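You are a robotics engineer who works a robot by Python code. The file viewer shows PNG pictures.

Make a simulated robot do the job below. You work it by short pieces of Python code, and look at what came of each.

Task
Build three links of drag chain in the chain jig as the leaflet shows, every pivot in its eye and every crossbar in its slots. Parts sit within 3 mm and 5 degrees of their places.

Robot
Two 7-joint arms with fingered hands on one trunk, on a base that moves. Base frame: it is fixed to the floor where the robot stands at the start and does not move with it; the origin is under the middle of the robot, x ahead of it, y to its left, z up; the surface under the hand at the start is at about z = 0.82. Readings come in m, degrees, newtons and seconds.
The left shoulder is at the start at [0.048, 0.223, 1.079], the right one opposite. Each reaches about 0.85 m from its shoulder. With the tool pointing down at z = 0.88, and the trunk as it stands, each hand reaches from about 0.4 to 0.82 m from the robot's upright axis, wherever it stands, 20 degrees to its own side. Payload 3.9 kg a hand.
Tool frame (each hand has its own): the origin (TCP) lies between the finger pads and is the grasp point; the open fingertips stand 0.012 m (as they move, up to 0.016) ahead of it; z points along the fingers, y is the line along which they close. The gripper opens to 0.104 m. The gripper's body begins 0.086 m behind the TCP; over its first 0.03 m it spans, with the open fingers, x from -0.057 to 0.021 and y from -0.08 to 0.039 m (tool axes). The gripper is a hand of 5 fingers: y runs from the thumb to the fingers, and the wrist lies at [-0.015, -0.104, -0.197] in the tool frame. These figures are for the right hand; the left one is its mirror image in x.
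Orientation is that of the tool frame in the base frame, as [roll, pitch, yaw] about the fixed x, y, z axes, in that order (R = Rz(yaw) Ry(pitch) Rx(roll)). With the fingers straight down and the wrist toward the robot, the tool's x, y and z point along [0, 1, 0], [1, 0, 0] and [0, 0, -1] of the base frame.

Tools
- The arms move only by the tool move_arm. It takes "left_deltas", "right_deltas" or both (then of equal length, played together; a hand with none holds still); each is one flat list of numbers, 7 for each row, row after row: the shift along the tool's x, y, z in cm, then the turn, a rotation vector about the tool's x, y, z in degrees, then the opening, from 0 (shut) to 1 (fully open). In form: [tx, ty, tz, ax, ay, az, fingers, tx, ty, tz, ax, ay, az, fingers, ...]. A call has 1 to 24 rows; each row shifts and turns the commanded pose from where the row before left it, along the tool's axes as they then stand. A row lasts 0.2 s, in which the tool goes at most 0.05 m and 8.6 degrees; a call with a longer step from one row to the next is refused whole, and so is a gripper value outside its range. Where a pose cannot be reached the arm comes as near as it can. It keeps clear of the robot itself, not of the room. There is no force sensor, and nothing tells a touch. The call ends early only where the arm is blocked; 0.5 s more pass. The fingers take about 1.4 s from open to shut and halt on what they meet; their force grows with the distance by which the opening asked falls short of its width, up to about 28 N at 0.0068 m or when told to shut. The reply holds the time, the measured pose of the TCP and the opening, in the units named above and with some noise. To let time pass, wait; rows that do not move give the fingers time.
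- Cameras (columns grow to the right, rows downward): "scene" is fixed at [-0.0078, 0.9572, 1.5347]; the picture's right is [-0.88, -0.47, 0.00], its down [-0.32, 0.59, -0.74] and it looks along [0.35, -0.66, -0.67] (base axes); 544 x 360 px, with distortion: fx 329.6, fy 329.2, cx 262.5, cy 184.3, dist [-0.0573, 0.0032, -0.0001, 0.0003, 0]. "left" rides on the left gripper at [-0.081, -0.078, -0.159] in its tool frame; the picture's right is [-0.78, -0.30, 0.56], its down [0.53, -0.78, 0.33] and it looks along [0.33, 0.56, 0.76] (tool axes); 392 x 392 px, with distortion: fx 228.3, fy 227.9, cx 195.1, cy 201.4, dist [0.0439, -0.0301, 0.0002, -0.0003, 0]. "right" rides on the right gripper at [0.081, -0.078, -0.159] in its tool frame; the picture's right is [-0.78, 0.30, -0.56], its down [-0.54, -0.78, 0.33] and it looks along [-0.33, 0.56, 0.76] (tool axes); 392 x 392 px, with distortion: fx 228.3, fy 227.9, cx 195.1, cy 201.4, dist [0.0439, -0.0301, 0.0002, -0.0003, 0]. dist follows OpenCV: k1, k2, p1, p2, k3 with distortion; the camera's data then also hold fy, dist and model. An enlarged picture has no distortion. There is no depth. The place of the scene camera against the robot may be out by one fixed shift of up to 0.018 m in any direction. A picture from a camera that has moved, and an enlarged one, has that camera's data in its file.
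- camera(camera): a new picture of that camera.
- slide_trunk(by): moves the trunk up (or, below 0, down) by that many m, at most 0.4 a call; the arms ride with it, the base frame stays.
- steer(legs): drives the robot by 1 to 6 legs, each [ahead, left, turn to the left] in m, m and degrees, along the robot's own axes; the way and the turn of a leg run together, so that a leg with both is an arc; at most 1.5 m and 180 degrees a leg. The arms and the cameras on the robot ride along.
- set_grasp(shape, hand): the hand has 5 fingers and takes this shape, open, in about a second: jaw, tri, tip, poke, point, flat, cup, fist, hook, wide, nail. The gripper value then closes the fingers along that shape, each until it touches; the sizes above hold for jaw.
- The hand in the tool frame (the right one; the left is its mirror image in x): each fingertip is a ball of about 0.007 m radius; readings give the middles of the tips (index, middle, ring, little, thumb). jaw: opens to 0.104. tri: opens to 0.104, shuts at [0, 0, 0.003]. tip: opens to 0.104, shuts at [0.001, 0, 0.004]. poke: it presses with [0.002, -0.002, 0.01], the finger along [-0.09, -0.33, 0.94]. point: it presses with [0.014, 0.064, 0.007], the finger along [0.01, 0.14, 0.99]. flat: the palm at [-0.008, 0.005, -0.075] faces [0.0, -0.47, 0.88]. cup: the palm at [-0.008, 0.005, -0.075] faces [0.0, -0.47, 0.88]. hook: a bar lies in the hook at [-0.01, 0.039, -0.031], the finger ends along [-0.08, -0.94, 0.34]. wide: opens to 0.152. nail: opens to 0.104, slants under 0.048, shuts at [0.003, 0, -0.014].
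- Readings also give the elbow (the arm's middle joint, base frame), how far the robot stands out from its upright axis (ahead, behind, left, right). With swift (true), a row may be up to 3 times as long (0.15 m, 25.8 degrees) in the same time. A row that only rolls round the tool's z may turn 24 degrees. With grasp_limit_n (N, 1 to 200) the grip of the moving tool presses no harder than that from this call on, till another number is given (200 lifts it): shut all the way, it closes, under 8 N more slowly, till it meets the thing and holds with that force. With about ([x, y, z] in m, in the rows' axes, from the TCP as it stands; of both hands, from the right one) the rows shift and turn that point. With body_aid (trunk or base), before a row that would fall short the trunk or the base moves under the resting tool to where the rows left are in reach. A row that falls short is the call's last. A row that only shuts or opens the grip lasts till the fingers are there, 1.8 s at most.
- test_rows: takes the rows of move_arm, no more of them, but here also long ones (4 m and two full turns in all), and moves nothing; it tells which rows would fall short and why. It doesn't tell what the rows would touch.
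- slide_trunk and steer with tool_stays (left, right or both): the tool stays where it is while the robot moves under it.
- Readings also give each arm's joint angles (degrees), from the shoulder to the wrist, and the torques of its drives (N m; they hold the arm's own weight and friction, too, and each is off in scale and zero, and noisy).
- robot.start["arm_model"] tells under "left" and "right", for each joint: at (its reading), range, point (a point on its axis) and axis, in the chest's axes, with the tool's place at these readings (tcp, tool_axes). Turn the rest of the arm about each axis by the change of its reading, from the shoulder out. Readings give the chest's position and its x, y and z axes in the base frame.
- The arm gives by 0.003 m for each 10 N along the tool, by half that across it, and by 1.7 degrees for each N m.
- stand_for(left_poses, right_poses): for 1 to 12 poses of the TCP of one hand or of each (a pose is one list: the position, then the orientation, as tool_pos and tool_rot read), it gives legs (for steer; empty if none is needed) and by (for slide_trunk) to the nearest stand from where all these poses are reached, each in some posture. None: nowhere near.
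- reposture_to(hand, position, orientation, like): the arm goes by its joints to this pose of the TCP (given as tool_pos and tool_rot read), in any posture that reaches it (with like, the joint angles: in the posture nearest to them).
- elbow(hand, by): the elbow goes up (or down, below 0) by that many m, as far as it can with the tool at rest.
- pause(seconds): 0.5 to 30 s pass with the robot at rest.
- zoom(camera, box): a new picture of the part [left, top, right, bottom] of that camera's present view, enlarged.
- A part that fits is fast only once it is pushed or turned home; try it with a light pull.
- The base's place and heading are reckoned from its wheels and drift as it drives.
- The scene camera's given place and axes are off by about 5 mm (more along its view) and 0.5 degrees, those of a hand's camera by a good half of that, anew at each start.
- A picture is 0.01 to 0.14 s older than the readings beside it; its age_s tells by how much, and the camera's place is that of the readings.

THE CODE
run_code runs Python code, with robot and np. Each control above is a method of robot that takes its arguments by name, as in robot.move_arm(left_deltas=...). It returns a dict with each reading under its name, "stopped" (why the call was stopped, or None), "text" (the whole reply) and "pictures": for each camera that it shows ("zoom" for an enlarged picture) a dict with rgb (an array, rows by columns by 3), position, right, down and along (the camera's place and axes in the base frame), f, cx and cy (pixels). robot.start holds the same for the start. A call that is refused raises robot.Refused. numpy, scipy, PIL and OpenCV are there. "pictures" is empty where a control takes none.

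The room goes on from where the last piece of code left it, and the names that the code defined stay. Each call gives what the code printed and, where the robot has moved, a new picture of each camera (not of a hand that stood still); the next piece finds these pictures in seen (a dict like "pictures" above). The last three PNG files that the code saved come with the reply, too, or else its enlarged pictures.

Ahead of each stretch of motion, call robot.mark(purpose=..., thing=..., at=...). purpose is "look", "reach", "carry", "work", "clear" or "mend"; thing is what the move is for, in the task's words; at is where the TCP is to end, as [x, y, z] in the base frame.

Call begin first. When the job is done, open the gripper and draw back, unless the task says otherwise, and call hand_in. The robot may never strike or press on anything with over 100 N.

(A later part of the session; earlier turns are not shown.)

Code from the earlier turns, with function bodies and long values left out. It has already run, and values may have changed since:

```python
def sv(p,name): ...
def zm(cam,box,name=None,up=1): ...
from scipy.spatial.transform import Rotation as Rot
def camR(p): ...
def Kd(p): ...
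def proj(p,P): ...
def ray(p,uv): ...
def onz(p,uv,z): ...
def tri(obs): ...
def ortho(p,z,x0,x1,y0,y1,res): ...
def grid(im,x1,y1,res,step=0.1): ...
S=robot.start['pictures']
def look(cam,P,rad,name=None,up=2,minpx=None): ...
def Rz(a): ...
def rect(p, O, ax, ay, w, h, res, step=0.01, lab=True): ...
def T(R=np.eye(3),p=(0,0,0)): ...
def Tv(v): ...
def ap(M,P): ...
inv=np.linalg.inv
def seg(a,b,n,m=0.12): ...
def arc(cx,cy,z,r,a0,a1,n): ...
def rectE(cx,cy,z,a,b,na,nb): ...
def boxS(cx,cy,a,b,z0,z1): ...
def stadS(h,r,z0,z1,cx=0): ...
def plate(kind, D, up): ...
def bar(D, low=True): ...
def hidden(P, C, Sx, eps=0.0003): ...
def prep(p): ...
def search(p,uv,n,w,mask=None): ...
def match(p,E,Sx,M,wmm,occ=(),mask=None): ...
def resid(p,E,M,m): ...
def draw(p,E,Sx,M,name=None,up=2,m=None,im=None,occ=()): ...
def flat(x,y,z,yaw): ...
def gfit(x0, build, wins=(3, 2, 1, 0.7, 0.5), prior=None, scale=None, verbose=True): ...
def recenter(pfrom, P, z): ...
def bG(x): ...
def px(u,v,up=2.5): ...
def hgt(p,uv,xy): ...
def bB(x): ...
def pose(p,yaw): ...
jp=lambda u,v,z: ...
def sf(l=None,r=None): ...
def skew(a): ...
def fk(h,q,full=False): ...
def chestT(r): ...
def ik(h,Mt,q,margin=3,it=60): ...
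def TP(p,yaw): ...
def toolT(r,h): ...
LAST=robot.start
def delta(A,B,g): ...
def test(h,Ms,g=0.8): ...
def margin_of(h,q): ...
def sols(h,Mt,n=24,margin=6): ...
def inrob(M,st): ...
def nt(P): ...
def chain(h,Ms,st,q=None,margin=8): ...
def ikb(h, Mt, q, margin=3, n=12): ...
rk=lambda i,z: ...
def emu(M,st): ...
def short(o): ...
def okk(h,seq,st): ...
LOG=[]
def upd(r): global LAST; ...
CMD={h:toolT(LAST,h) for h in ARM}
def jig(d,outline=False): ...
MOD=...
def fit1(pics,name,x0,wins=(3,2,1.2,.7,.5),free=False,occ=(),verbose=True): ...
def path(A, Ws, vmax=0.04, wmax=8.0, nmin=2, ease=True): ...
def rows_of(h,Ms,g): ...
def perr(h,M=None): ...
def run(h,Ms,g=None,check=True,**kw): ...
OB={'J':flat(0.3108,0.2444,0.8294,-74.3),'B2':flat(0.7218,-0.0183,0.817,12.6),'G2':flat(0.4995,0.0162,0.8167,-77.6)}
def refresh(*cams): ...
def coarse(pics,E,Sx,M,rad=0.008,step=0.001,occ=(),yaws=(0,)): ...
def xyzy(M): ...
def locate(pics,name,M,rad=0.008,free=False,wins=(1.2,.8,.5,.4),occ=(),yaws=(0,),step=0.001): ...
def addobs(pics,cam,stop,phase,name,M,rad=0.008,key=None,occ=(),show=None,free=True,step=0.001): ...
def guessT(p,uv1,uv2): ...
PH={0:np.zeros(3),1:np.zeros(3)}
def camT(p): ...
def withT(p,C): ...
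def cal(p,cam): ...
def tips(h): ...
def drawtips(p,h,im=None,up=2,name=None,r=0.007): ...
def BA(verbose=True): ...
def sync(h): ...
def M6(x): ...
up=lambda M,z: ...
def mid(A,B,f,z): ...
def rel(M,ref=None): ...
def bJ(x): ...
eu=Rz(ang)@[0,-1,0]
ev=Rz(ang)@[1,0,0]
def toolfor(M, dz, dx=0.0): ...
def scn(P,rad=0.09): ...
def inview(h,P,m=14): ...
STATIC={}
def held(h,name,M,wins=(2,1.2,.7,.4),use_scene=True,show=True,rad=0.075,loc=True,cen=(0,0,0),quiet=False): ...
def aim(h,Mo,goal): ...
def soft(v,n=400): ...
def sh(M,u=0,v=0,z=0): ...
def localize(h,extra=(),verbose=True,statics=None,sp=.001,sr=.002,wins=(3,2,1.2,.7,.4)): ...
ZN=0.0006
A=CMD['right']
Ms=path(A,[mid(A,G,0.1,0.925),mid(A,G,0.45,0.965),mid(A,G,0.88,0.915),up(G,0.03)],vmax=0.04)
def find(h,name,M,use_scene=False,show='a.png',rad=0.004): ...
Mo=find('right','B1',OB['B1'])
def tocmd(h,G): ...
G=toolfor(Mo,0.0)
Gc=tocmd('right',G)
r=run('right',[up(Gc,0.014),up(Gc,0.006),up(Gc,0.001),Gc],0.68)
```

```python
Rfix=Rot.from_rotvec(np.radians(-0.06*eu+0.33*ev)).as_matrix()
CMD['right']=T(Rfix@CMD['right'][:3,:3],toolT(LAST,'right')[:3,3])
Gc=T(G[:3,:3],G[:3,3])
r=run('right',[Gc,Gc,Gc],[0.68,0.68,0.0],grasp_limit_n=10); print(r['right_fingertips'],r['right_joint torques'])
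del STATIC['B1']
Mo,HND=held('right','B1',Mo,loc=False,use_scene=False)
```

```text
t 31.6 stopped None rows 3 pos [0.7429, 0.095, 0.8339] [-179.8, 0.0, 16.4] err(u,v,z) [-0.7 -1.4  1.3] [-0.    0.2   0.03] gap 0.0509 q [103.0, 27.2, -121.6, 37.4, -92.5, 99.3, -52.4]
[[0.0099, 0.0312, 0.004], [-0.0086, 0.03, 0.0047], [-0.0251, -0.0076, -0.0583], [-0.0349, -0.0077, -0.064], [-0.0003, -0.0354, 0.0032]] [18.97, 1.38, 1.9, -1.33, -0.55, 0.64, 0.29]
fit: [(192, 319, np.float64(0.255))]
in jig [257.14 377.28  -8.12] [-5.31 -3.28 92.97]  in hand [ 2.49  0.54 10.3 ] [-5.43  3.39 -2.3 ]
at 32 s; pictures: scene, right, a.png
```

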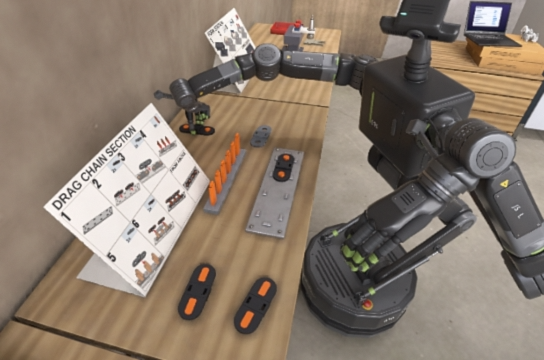

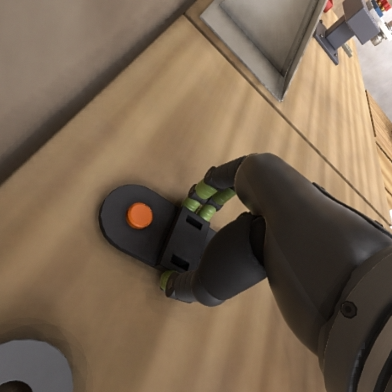

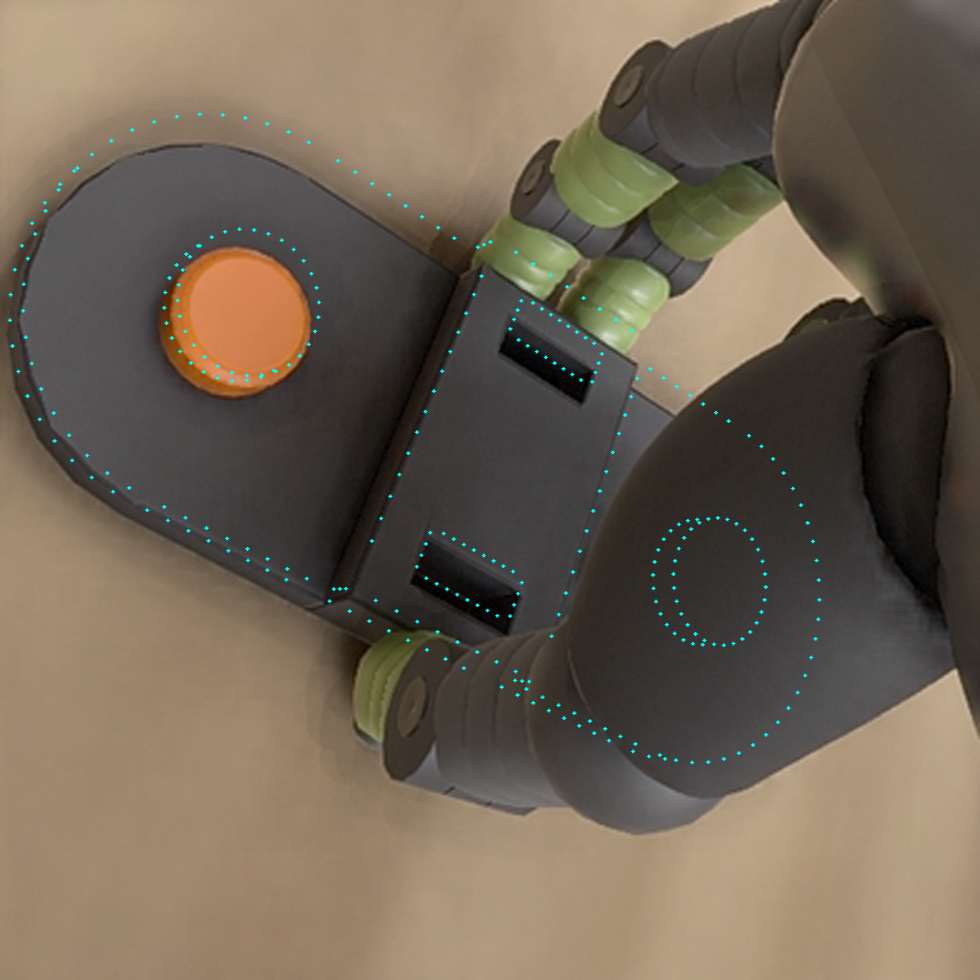

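```python
def held(h,name,M,wins=(1.5,1,.6,.4),use_scene=True,show=True,rad=0.075,loc=True,cen=(0,0,0),crad=0.003):
    refresh('scene')
    if loc: X,_=localize(h,[(name,M)],verbose=False,sp=.002,sr=.0015)
    else: refresh(h); X=np.eye(4)
    M=X@M
    occ=[(Ms,MOD[n][1]) for n,Ms in STATIC.values()]
    p=cal(look(h,ap(M,cen),rad),h); p=withT(p,X@camT(p))
    pics=[p]+([scn(ap(M,cen))] if use_scene else [])
    E,Sx=MOD[name]
    M=coarse([p],E,Sx,M,crad,0.0006)
    b=lambda x:[(p,E,Sx,M@Tv(x),occ) for p in pics]
    x=gfit(np.zeros(6),b,wins=wins,scale=np.r_[[.001]*3,[.02]*3]); Mo=M@Tv(x)
    Hh=inv(X@toolT(LAST,h))@Mo
    print('in jig',*rel(Mo),' in hand',np.round(Hh[:3,3]*1000,2),np.round(Rot.from_matrix(Hh[:3,:3]@np.diag([1,-1,-1])).as_rotvec(degrees=True),2))
    if show:
        for p,n,u in zip(pics,'ab',(2.5,2)): draw(p,E,Sx,Mo,n+'.png',up=u,occ=occ)
    return Mo,Hh
Mo,HND=held('right','B1',flat(0.7445,0.0947,0.821,16.4),loc=False,use_scene=False,crad=0.004)
```

```text
fit: [(222, 319, np.float64(0.107))]
in jig [254.04 375.44 -10.16] [ 0.24 -0.04 90.67]  in hand [ 0.68 -2.57 12.36] [ 0.04  0.04 -0.14]
at 32 s; pictures: a.png
```

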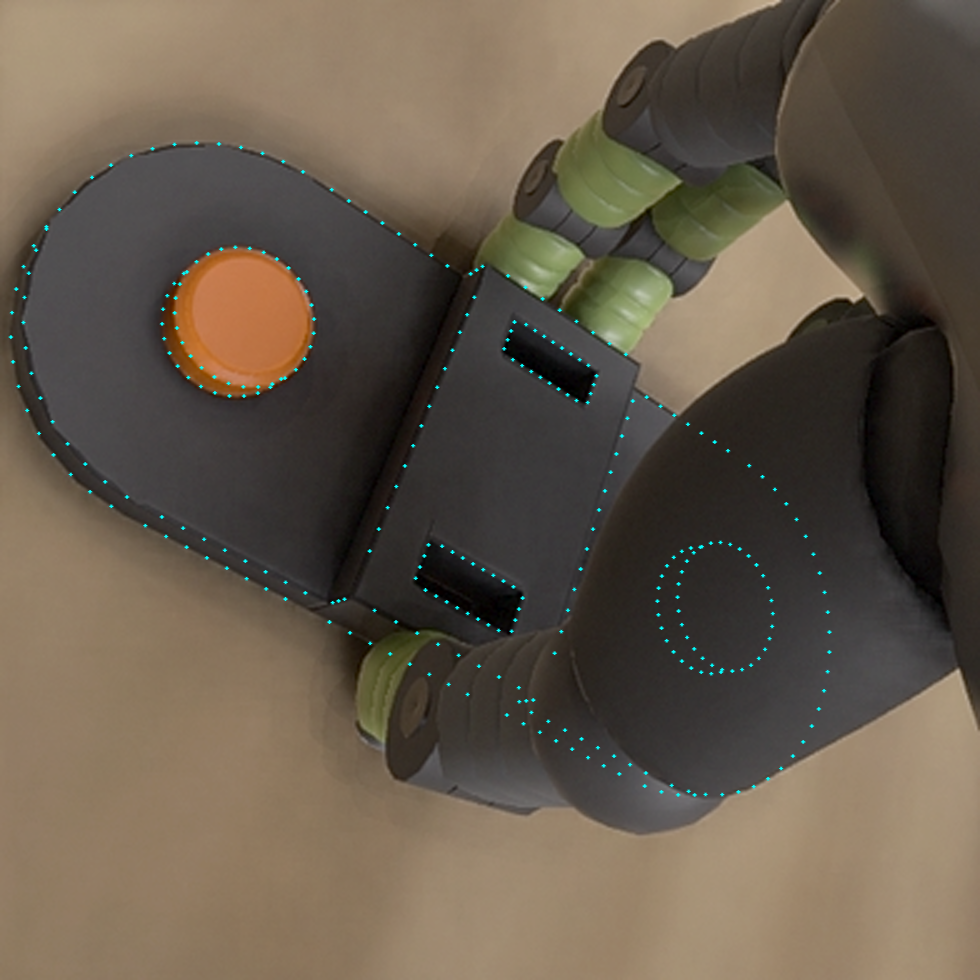

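```python
goal=OB['J']@flat(-0.0900,0,ZN,180)
Tg=goal@inv(HND)
robot.mark(purpose='carry',thing='second black plate with pivots up',at=[float(v) for v in Tg[:3,3]])
A=CMD['right']; A0=A
Ms=path(A,[up(A,0.015),mid(A,Tg,0.12,0.885)],vmax=0.02)
r=run('right',Ms); print(r['right_fingertips'])
Mo,HND=held('right','B1',toolT(LAST,'right')@HND,loc=False,use_scene=False)
```

```text
t 33.3 stopped None rows 7 pos [0.69, 0.123, 0.8862] [179.7, -0.2, 26.9] err(u,v,z) [-0.5  0.2  1.2] [ 0.25 -0.25 -0.19] gap 0.0493 q [113.6, 31.0, -122.6, 60.5, -92.7, 102.4, -46.8]
[[0.0084, 0.0297, 0.0041], [-0.0086, 0.03, 0.0047], [-0.0253, -0.0057, -0.0652], [-0.037, -0.0063, -0.0708], [0.0008, -0.036, 0.0035]]
fit: [(222, 319, np.float64(0.092))]
in jig [214.09 330.91  42.52] [ -0.01  -0.12 101.61]  in hand [-0.46 -1.33 11.96] [ 0.3  -0.08 -0.59]
at 33 s; pictures: scene, right, a.png
```

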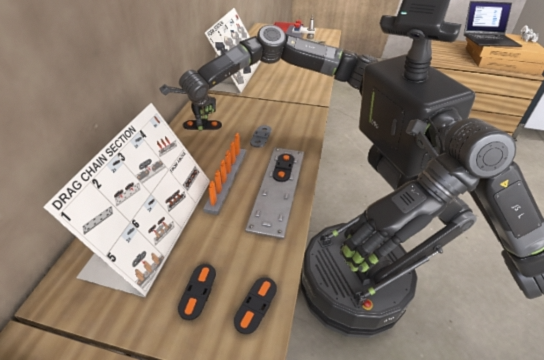

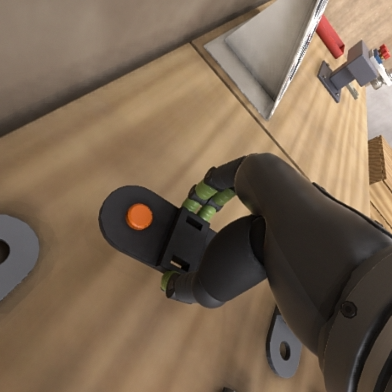

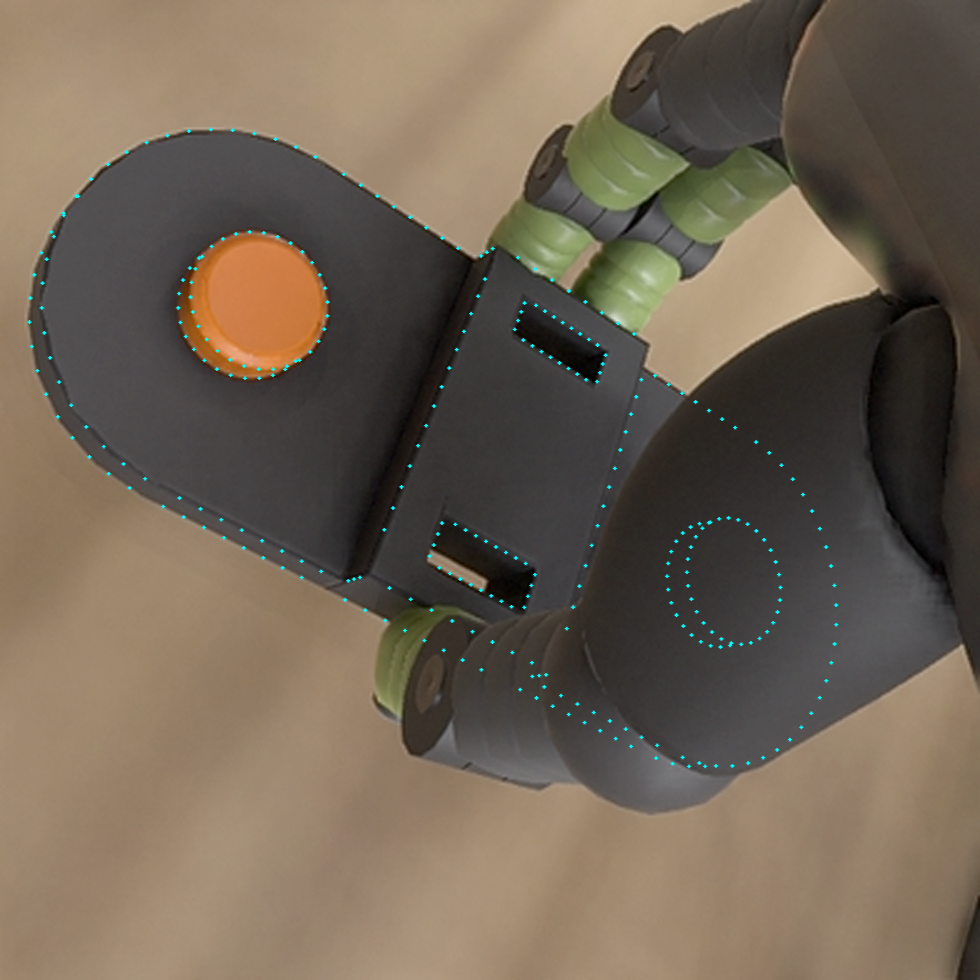

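```python
Tg=goal@inv(HND); A=CMD['right']
Ms=path(A,[mid(A,Tg,0.17,0.945),mid(A,Tg,0.5,0.965),mid(A,Tg,0.8,0.94),mid(A,Tg,0.97,0.89),up(Tg,0.02)],vmax=0.036)
Ms+=[up(Tg,0.016),up(Tg,0.015)]
r=run('right',Ms); print(r['right_fingertips'])
Mo,HND=held('right','B1',toolT(LAST,'right')@HND)
```

```text
t 37.4 stopped None rows 18 pos [0.2897, 0.3295, 0.8602] [179.9, 0.0, 105.1] err(u,v,z) [-2.4  1.7  0.9] [-0.2  -0.08 -0.19] gap 0.0492 q [110.6, -1.1, -107.1, 96.0, -107.8, 94.6, -51.0]
[[0.0084, 0.0297, 0.0041], [-0.0086, 0.03, 0.0047], [-0.0253, -0.0057, -0.0652], [-0.037, -0.0063, -0.0708], [0.0008, -0.036, 0.0035]]
reading is off by (u,v,z) [ 1.1  -0.09  0.08] [-0.02 -0.13 -0.02]
fit: [(215, 320, np.float64(0.192)), (312, 329, np.float64(0.181))]
in jig [-92.69  -1.67  18.06] [  0.77  -0.07 179.92]  in hand [ 0.89 -4.62 10.5 ] [ 0.86  0.2  -0.71]
at 37 s; pictures: scene, right, a.png, b.png
```

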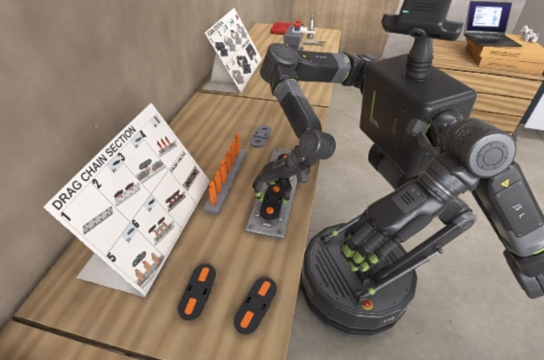

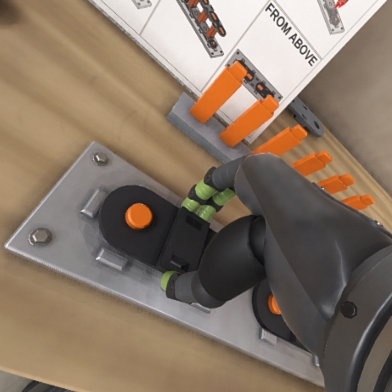

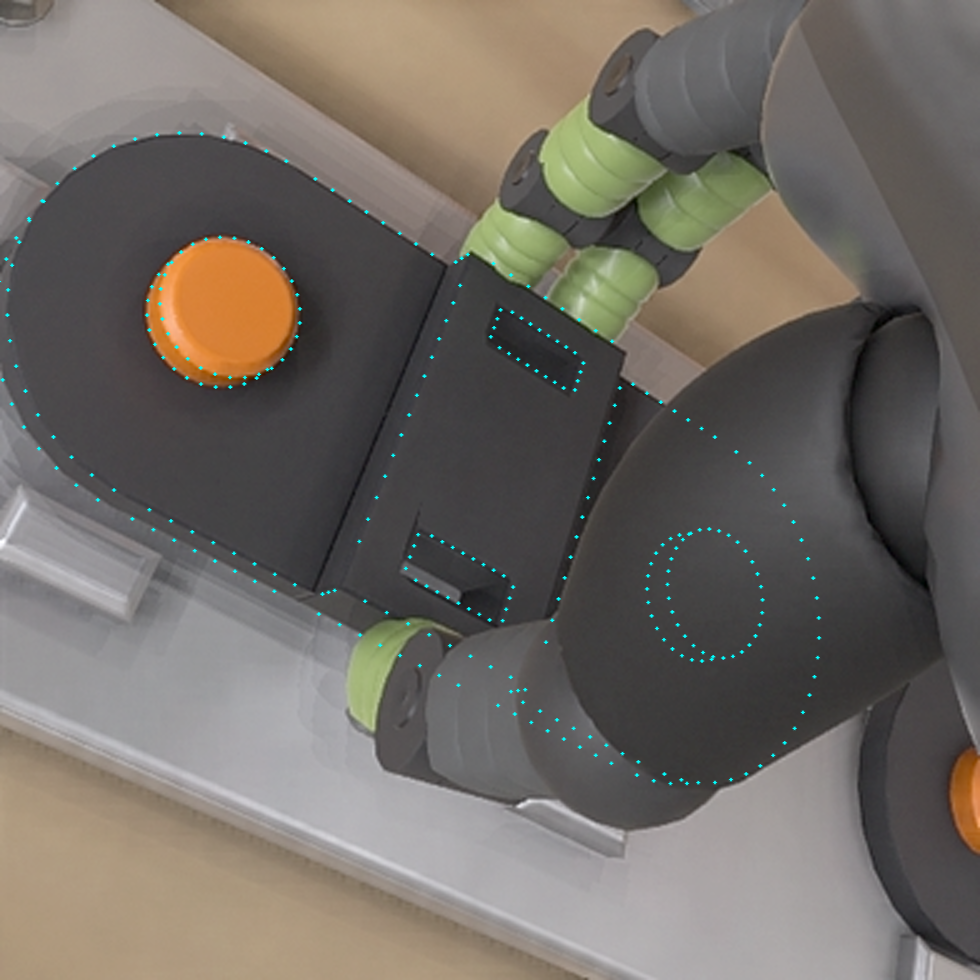

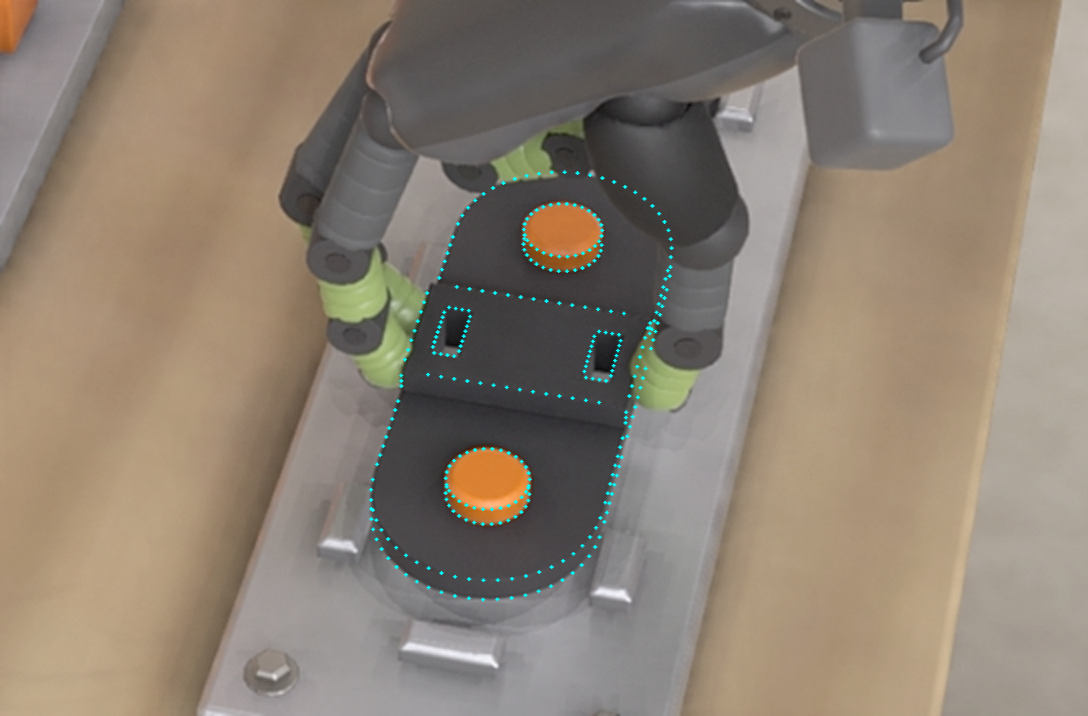

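```python
M_,H_=held('right','B1',Mo,use_scene=False,loc=True,crad=0.001)
ps=scn(Mo[:3,3]); x,B=fit1([ps],'B1',np.r_[xyzy(Mo),0,0],wins=(1.2,.7,.4),free=True); print('scene only',rel(M6(x)))
for M in (M_,M6(x)):
    d=M[:3,3]-ps['position']; print(proj(ps,M[:3,3]))
# scene camera against the lugs here
occ=[(Mo,MOD['B1'][1]),(STATIC['B2'][1],MOD['B2'][1])]
xj,B=fit1([ps],'J',xyzy(OB['J']),wins=(1.2,.7,.4),occ=occ); print('jig in scene',rel(flat(*xj)), proj(ps,ap(flat(*xj),[-.135,0,.005]))-proj(ps,ap(OB['J'],[-.135,0,.005])))
draw(*B[0][:4],'b.png',2,occ=occ);
```

```text
reading is off by (u,v,z) [ 1.1  -0.19  0.12] [-0.01 -0.12 -0.01]
fit: [(225, 318, np.float64(0.143))]
in jig [-92.44  -1.59  17.55] [  0.52   0.79 179.38]  in hand [ 0.64 -4.44 11.05] [ 0.61 -0.67 -0.17]
fit: [(308, 328, np.float64(0.138))]
scene only (array([-90.27,  -0.99,  15.71]), array([ -0.26,   0.08, 179.94]))
[256.751  191.9058]
[256.3438 191.3159]
fit: [(163, 339, np.float64(0.254))]
jig in scene (array([-0.13, -0.43,  0.24]), array([ 0.  ,  0.  , -0.12])) [ 0.2536 -0.0972]
at 37 s; pictures: a.png, b.png
```

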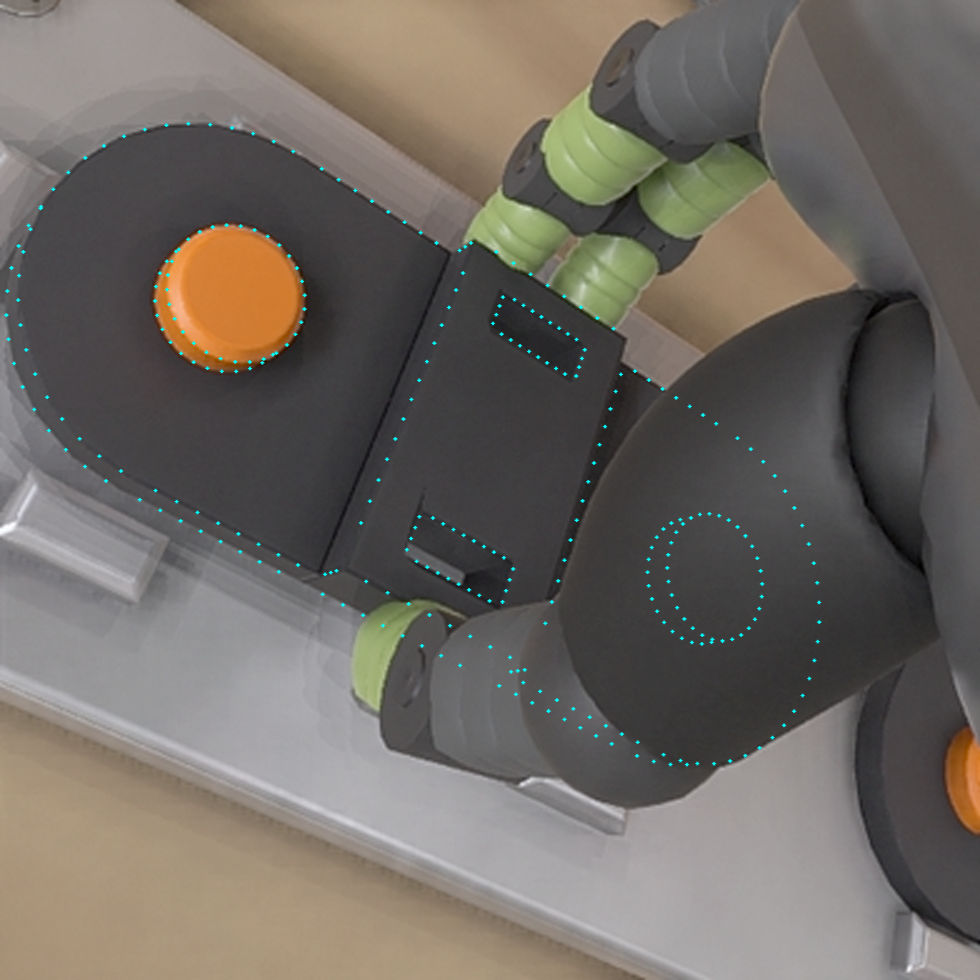

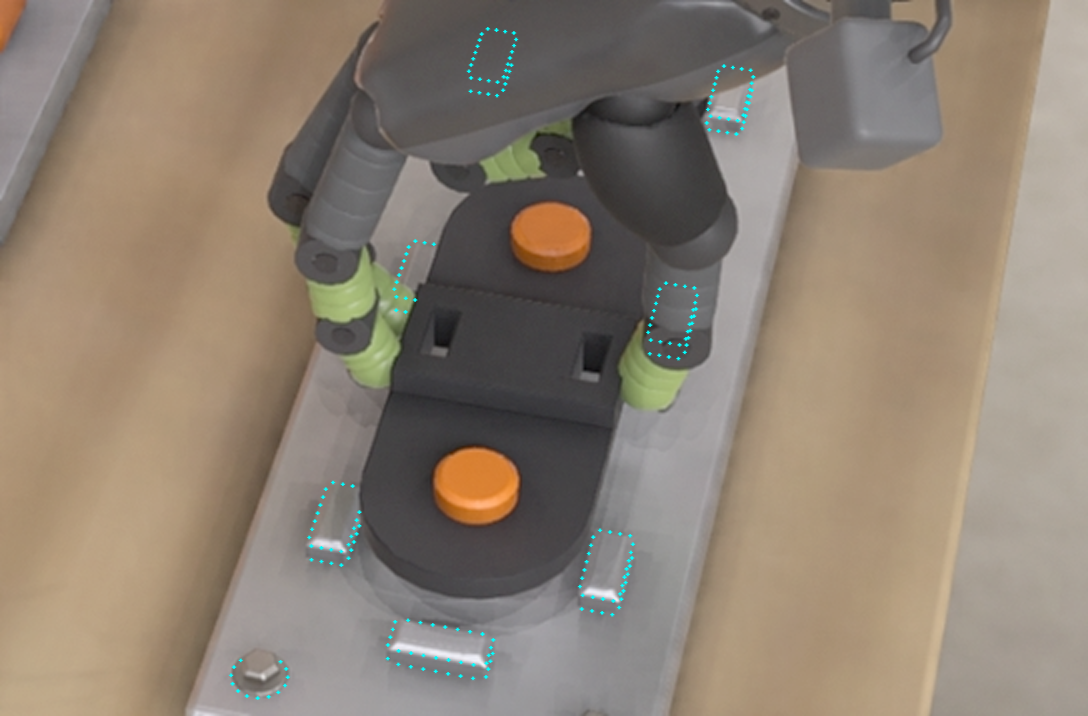

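```python
goal=OB['J']@flat(-0.0901,0,ZN,180)
Tg=aim('right',Mo,goal@T(p=[0,0,0.0015]))
Ms=[up(Tg,0.012),up(Tg,0.008),up(Tg,0.004),up(Tg,0.001),Tg]
r=run('right',Ms); print(r['right_fingertips'],r['right_joint torques'])
Mo,HND=held('right','B1',toolT(LAST,'right')@HND)
```

```text
t 38.6 stopped None rows 5 pos [0.2912, 0.3278, 0.8451] [179.2, -0.1, 105.2] err(u,v,z) [-3.   1.2  1.7] [-0.27  0.08 -0.17] gap 0.0492 q [109.4, -1.4, -108.7, 96.5, -109.5, 94.0, -49.5]
[[0.0096, 0.0301, 0.0034], [-0.0086, 0.03, 0.0047], [-0.0253, -0.0057, -0.0652], [-0.037, -0.0063, -0.0708], [-0.0017, -0.0354, 0.0034]] [14.81, 3.12, 4.91, -0.72, -0.47, 0.43, 0.34]
reading is off by (u,v,z) [ 0.8  -0.77 -0.64] [ 0.04 -0.05 -0.08]
fit: [(213, 320, np.float64(0.118)), (312, 328, np.float64(0.19))]
in jig [-90.01  -0.75   2.19] [   0.46   -0.04 -179.23]  in hand [-0.07 -4.12 10.5 ] [ 1.29 -0.   -1.52]
at 39 s; pictures: scene, right, a.png, b.png
```

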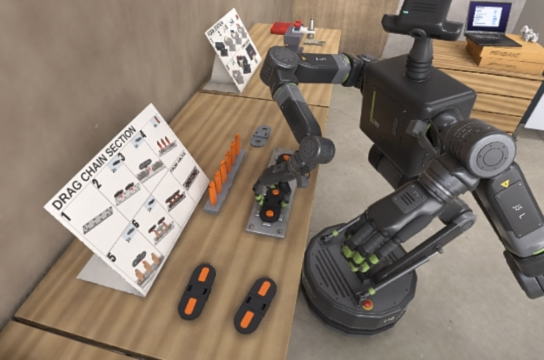

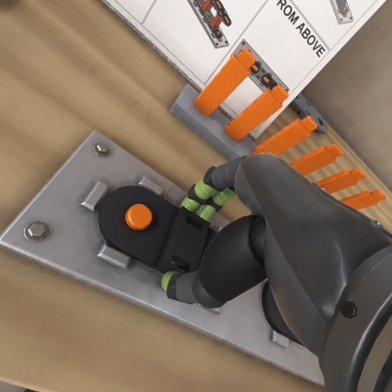

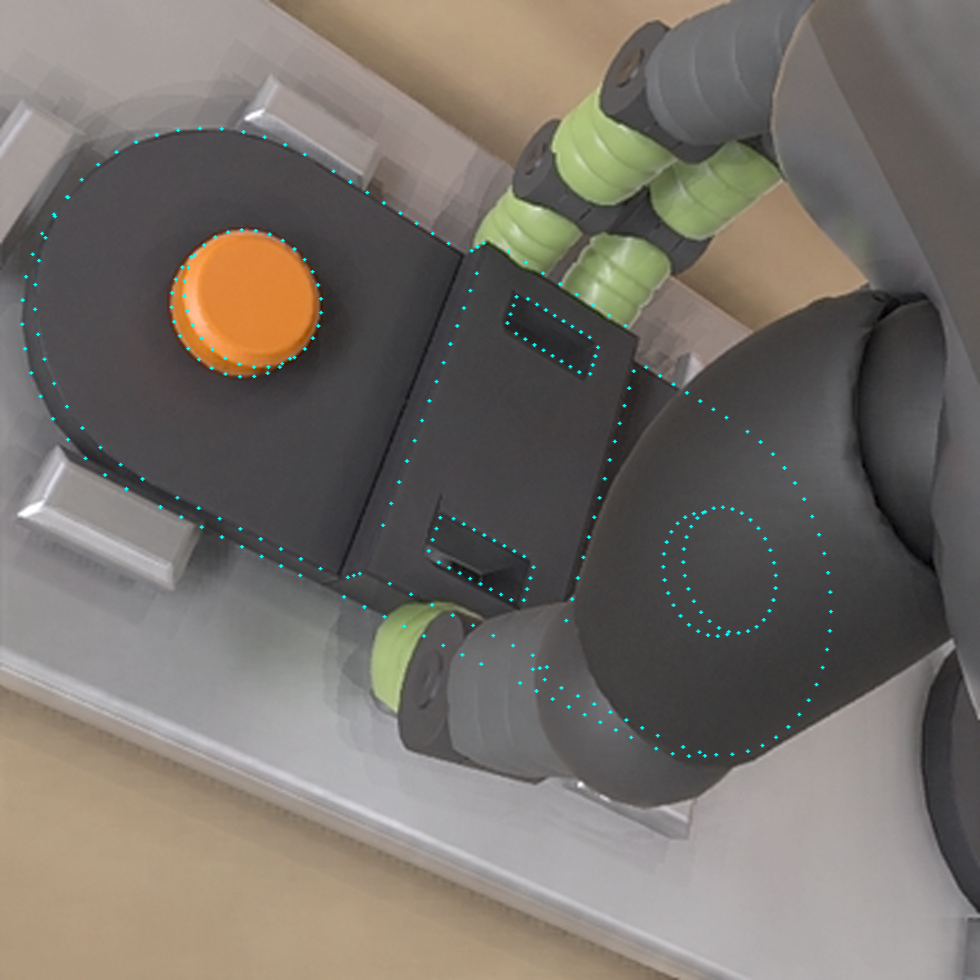

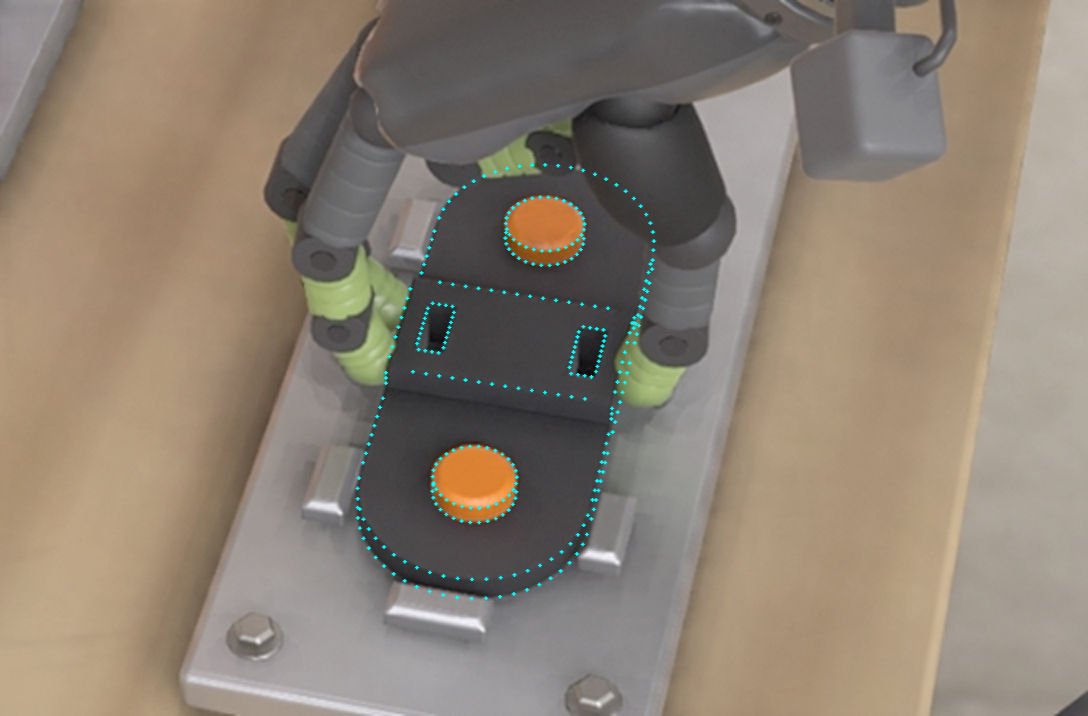

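```python
A=sh(CMD['right'],0,0.3,-1.3)
robot.mark(purpose='clear',thing='second black plate with pivots up',at=[float(v) for v in sh(A,0,0,28)[:3,3]])
r=run('right',[A,A,A,sh(A,0,0,10),sh(A,0,0,28)],[0,0,0.66,0.68,0.7]); print(r['right_fingertips'])
Mo,_=held('right','B1',goal@inv(np.eye(4)),crad=0.002)
```

```text
t 40.8 stopped None rows 5 pos [0.2929, 0.3282, 0.873] [179.3, -0.1, 105.2] err(u,v,z) [-2.9  2.6  2.9] [-0.37  0.08 -0.17] gap 0.0735 q [111.9, -0.6, -106.5, 96.6, -107.2, 95.3, -51.3]
[[0.0091, 0.0437, 0.0044], [-0.0091, 0.0442, 0.0041], [-0.025, -0.0068, -0.0554], [-0.0359, -0.0073, -0.0621], [0.0006, -0.0437, 0.0027]]
reading is off by (u,v,z) [ 1.14 -0.52 -1.2 ] [ 0.05 -0.09 -0.01]
fit: [(225, 322, np.float64(0.147)), (324, 328, np.float64(0.129))]
in jig [-88.98  -0.18   0.99] [  -0.29   -0.09 -179.33]  in hand [-0.69 -5.9  39.02] [ 0.47  0.1  -1.36]
at 41 s; pictures: scene, right, a.png, b.png
```

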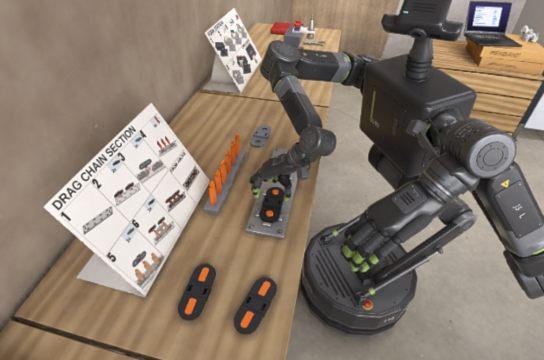

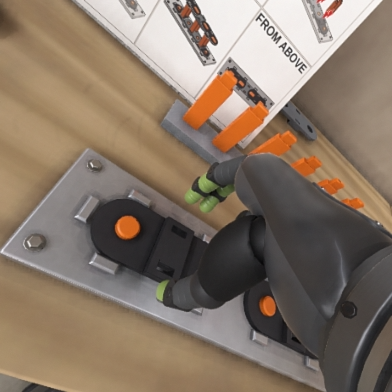

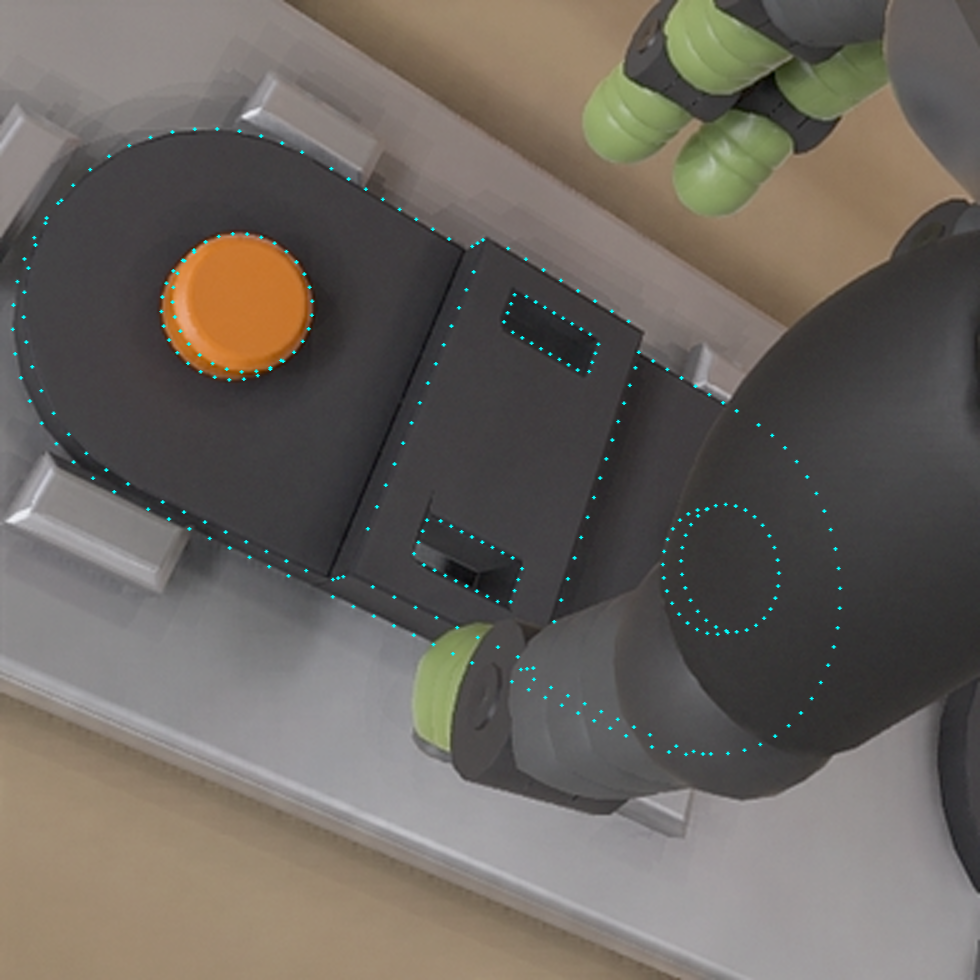

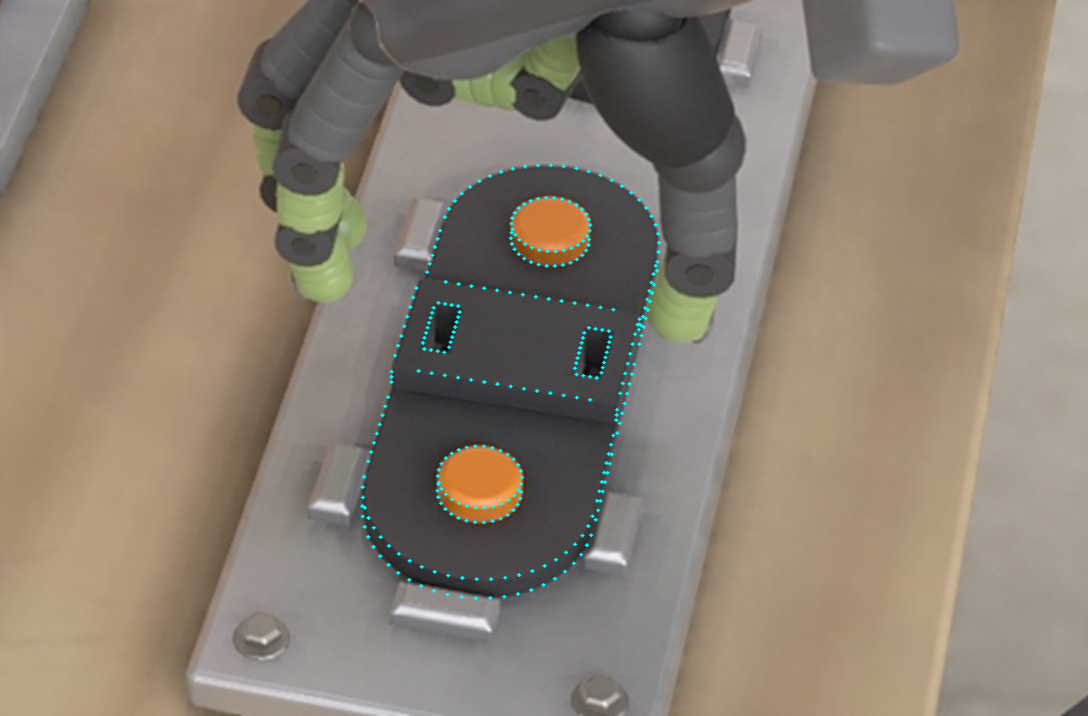

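```python
STATIC['B1']=('B1',OB['J']@flat(-0.0890,-0.0002,ZN,180.67))
ps1=cal(zm('scene',[135,85,225,195],'a.png',2),'scene')
pr1=cal(zm('right',[215,0,350,150],'b.png',2.5),'right')
ps2=cal(zm('scene',[265,120,355,180],'c.png',2),'scene')
```

```text
at 41 s; pictures: a.png, b.png, c.png
```

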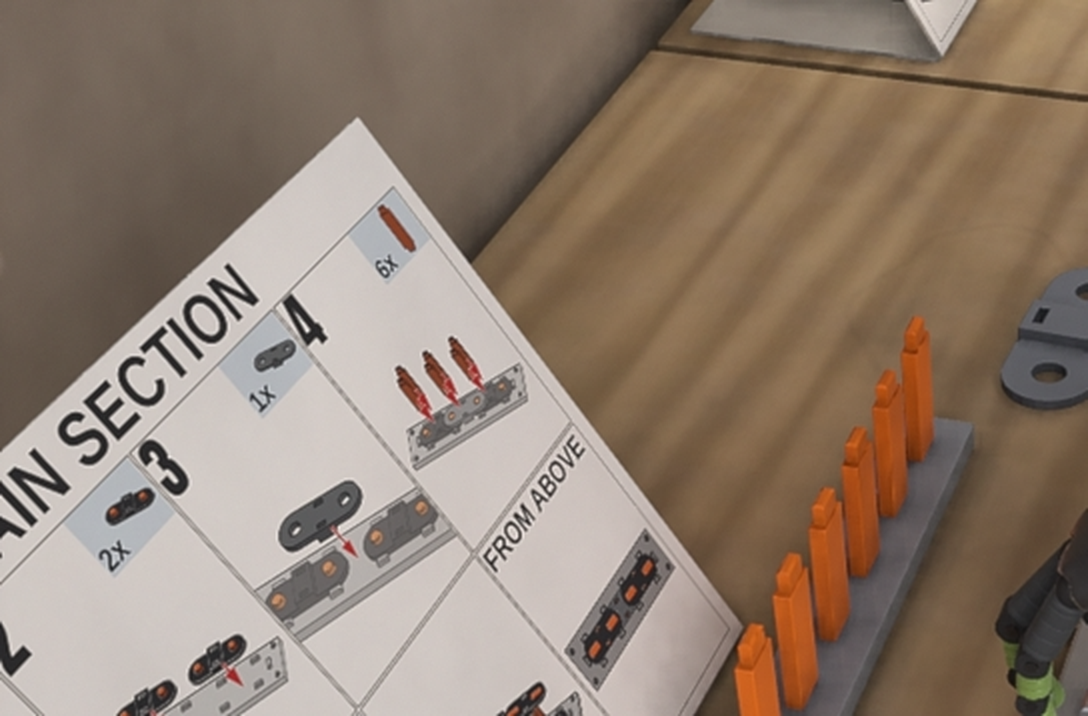

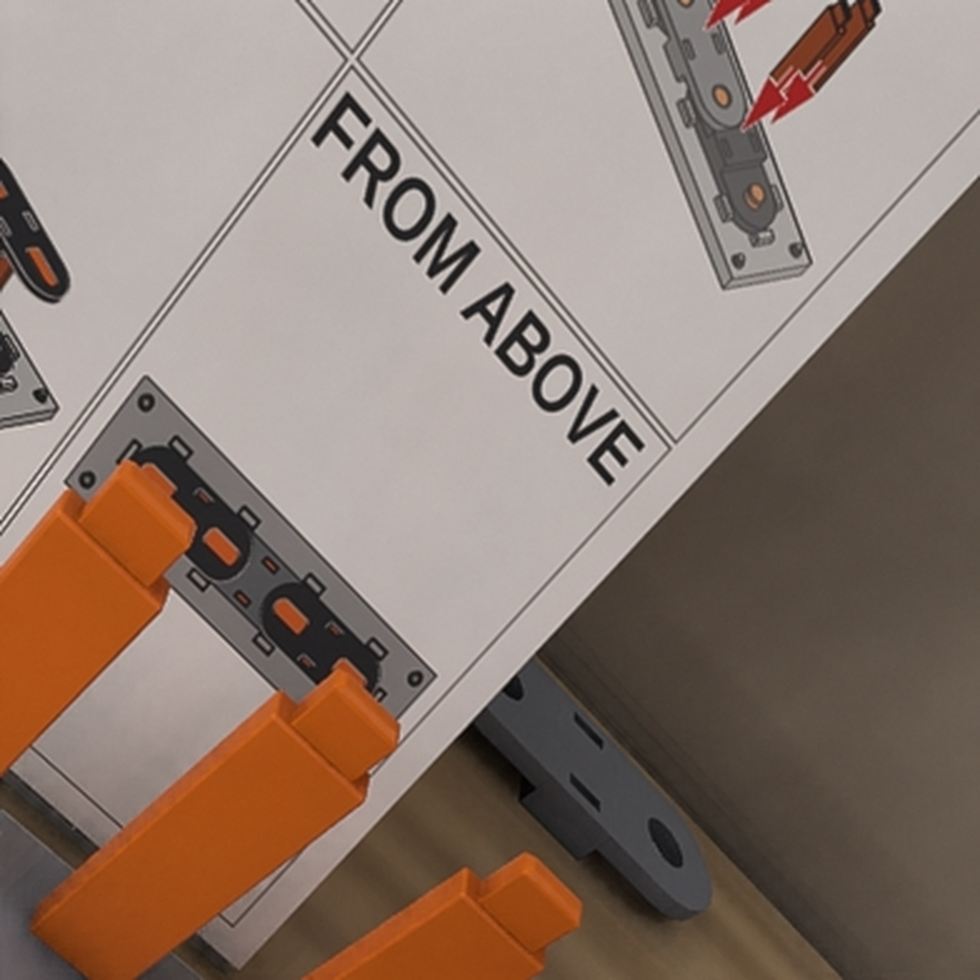

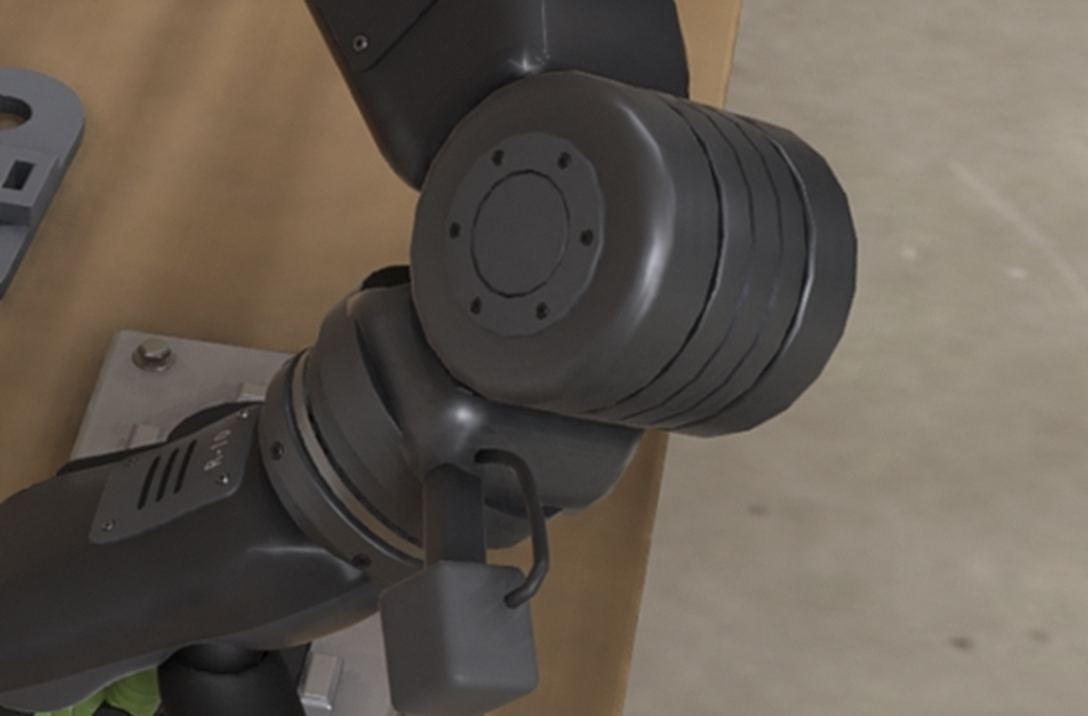

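```python
def nt(P): P=np.atleast_2d(P); return np.c_[P@ev,-P@eu,P[:,2]].squeeze()
c1,e1=tri([(ps1,px(572,424,2)),(pr1,px(676,444))]); c2=onz(pr1,px(240,968),0.822)
def ph0(p,cam):
    q=cal(p,cam); a=PH[0]; return withT(q,flat(a[0],a[1],0,a[2])@camT(q))
c3,e3=tri([(ps1,px(358,118,2)),(ph0(S['left'],'left'),[169,54])])
print(nt(c1),e1,nt(c2),nt(c3),e3,'G1',nt(OB['G1'][:3,3]))
print('bench back',nt(onz(pr1,[px(560,675),px(840,975)],0.820)),nt(onz(ps1,[px(655,50,2),px(470,262,2)],0.820)))
def lean(M,deg):  # top of the hand toward tool -x
    return M@T(Rot.from_rotvec([0,np.radians(deg),0]).as_matrix())
G=toolfor(OB['G1']@flat(0,0,0,180),0); G[2,3]=0.8325
for d in (0,6,10):
    M=lean(G,d); print(d,'cam',nt(ap(M,[0.086,-0.086,-0.17])),'wrist',nt(ap(M,[-0.015,-0.104,-0.197])),'tips',ap(M,[[.0088,.035,.004],[-.0088,.035,.004],[0,-.035,.003]])[:,2])
    print(short(test('right',[up(M,0.1),M])))
```

```text
[0.6526 0.1799 0.9466] [0.0005161208867344345, 0.0005161208867341601] [0.5926 0.1686 0.822 ] [0.7349 0.1667 1.0846] [0.00036616374873825534, 0.0003661637487384266] G1 [0.7983 0.0559 0.8343]
bench back [[ 0.8746  0.0563  0.82  ]
 [ 0.8711 -0.1318  0.82  ]] [[ 0.8663 -0.419   0.82  ]
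 [ 0.8709 -0.1209  0.82  ]]
0 cam [0.7127 0.1423 1.0025] wrist [0.6942 0.0414 1.0295] tips [0.8285 0.8285 0.8295]
every row is in reach
6 cam [0.7126 0.124  1.0106] wrist [0.6941 0.0209 1.0269] tips [0.8294 0.8276 0.8295]
every row is in reach
10 cam [0.7126 0.1115 1.0149] wrist [0.6941 0.0074 1.0239] tips [0.8301 0.827  0.8295]
every row is in reach
at 41 s; pictures: scene
```

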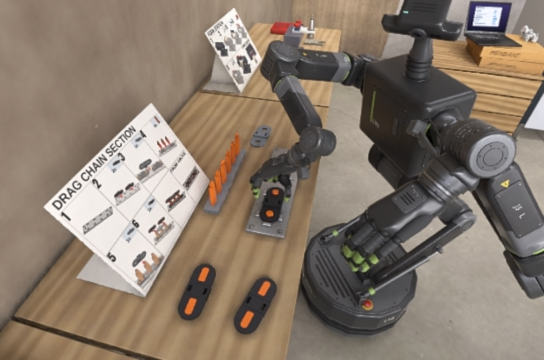

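```python
def NT(n,t,z): return np.r_[(ev*n-eu*t)[:2],z]
G=toolfor(OB['G1']@flat(0,0,0,180),0,dx=-0.001); G[2,3]=0.8325; G=lean(G,7)
robot.mark(purpose='reach',thing='grey plate with its boss down',at=[float(v) for v in G[:3,3]])
A=CMD['right']
def at(M,p): return T(M[:3,:3],p)
Ms=path(A,[at(mid(A,G,.15,0),NT(0.385,0.205,0.935)),at(mid(A,G,.7,0),NT(0.52,0.075,0.965)),at(G,NT(0.68,0.03,0.945)),at(G,NT(0.775,0.04,0.895)),sh(G,3,-6,34)],vmax=0.04)
Ms+=[sh(G,2,-5,30),sh(G,2,-5,29)]
r=run('right',Ms,0.66); print(r['right_elbow'])
Mo=find('right','G1',OB['G1']@flat(0,0,0,180))
zm('scene',[150,55,240,135],'b.png',2);
```

```text
t 45.5 stopped None rows 19 pos [0.7507, 0.2686, 0.8626] [179.8, -6.8, 105.4] err(u,v,z) [-0.1  2.2  1.1] [ 0.2  -0.2  -0.23] gap 0.0688 q [102.4, 32.6, -105.2, 52.2, -108.2, 55.9, -116.7]
[0.517, -0.0626, 1.0975]
fit: [(183, 256, np.float64(0.058))]
G1 [  0.7533   0.2694   0.8335 105.7096   0.0005  -0.0001]
vs expected (array([-2.8 ,  0.07, -0.79]), array([ 0.03, -0.01,  0.1 ]))
at 46 s; pictures: scene, right, a.png, b.png
```

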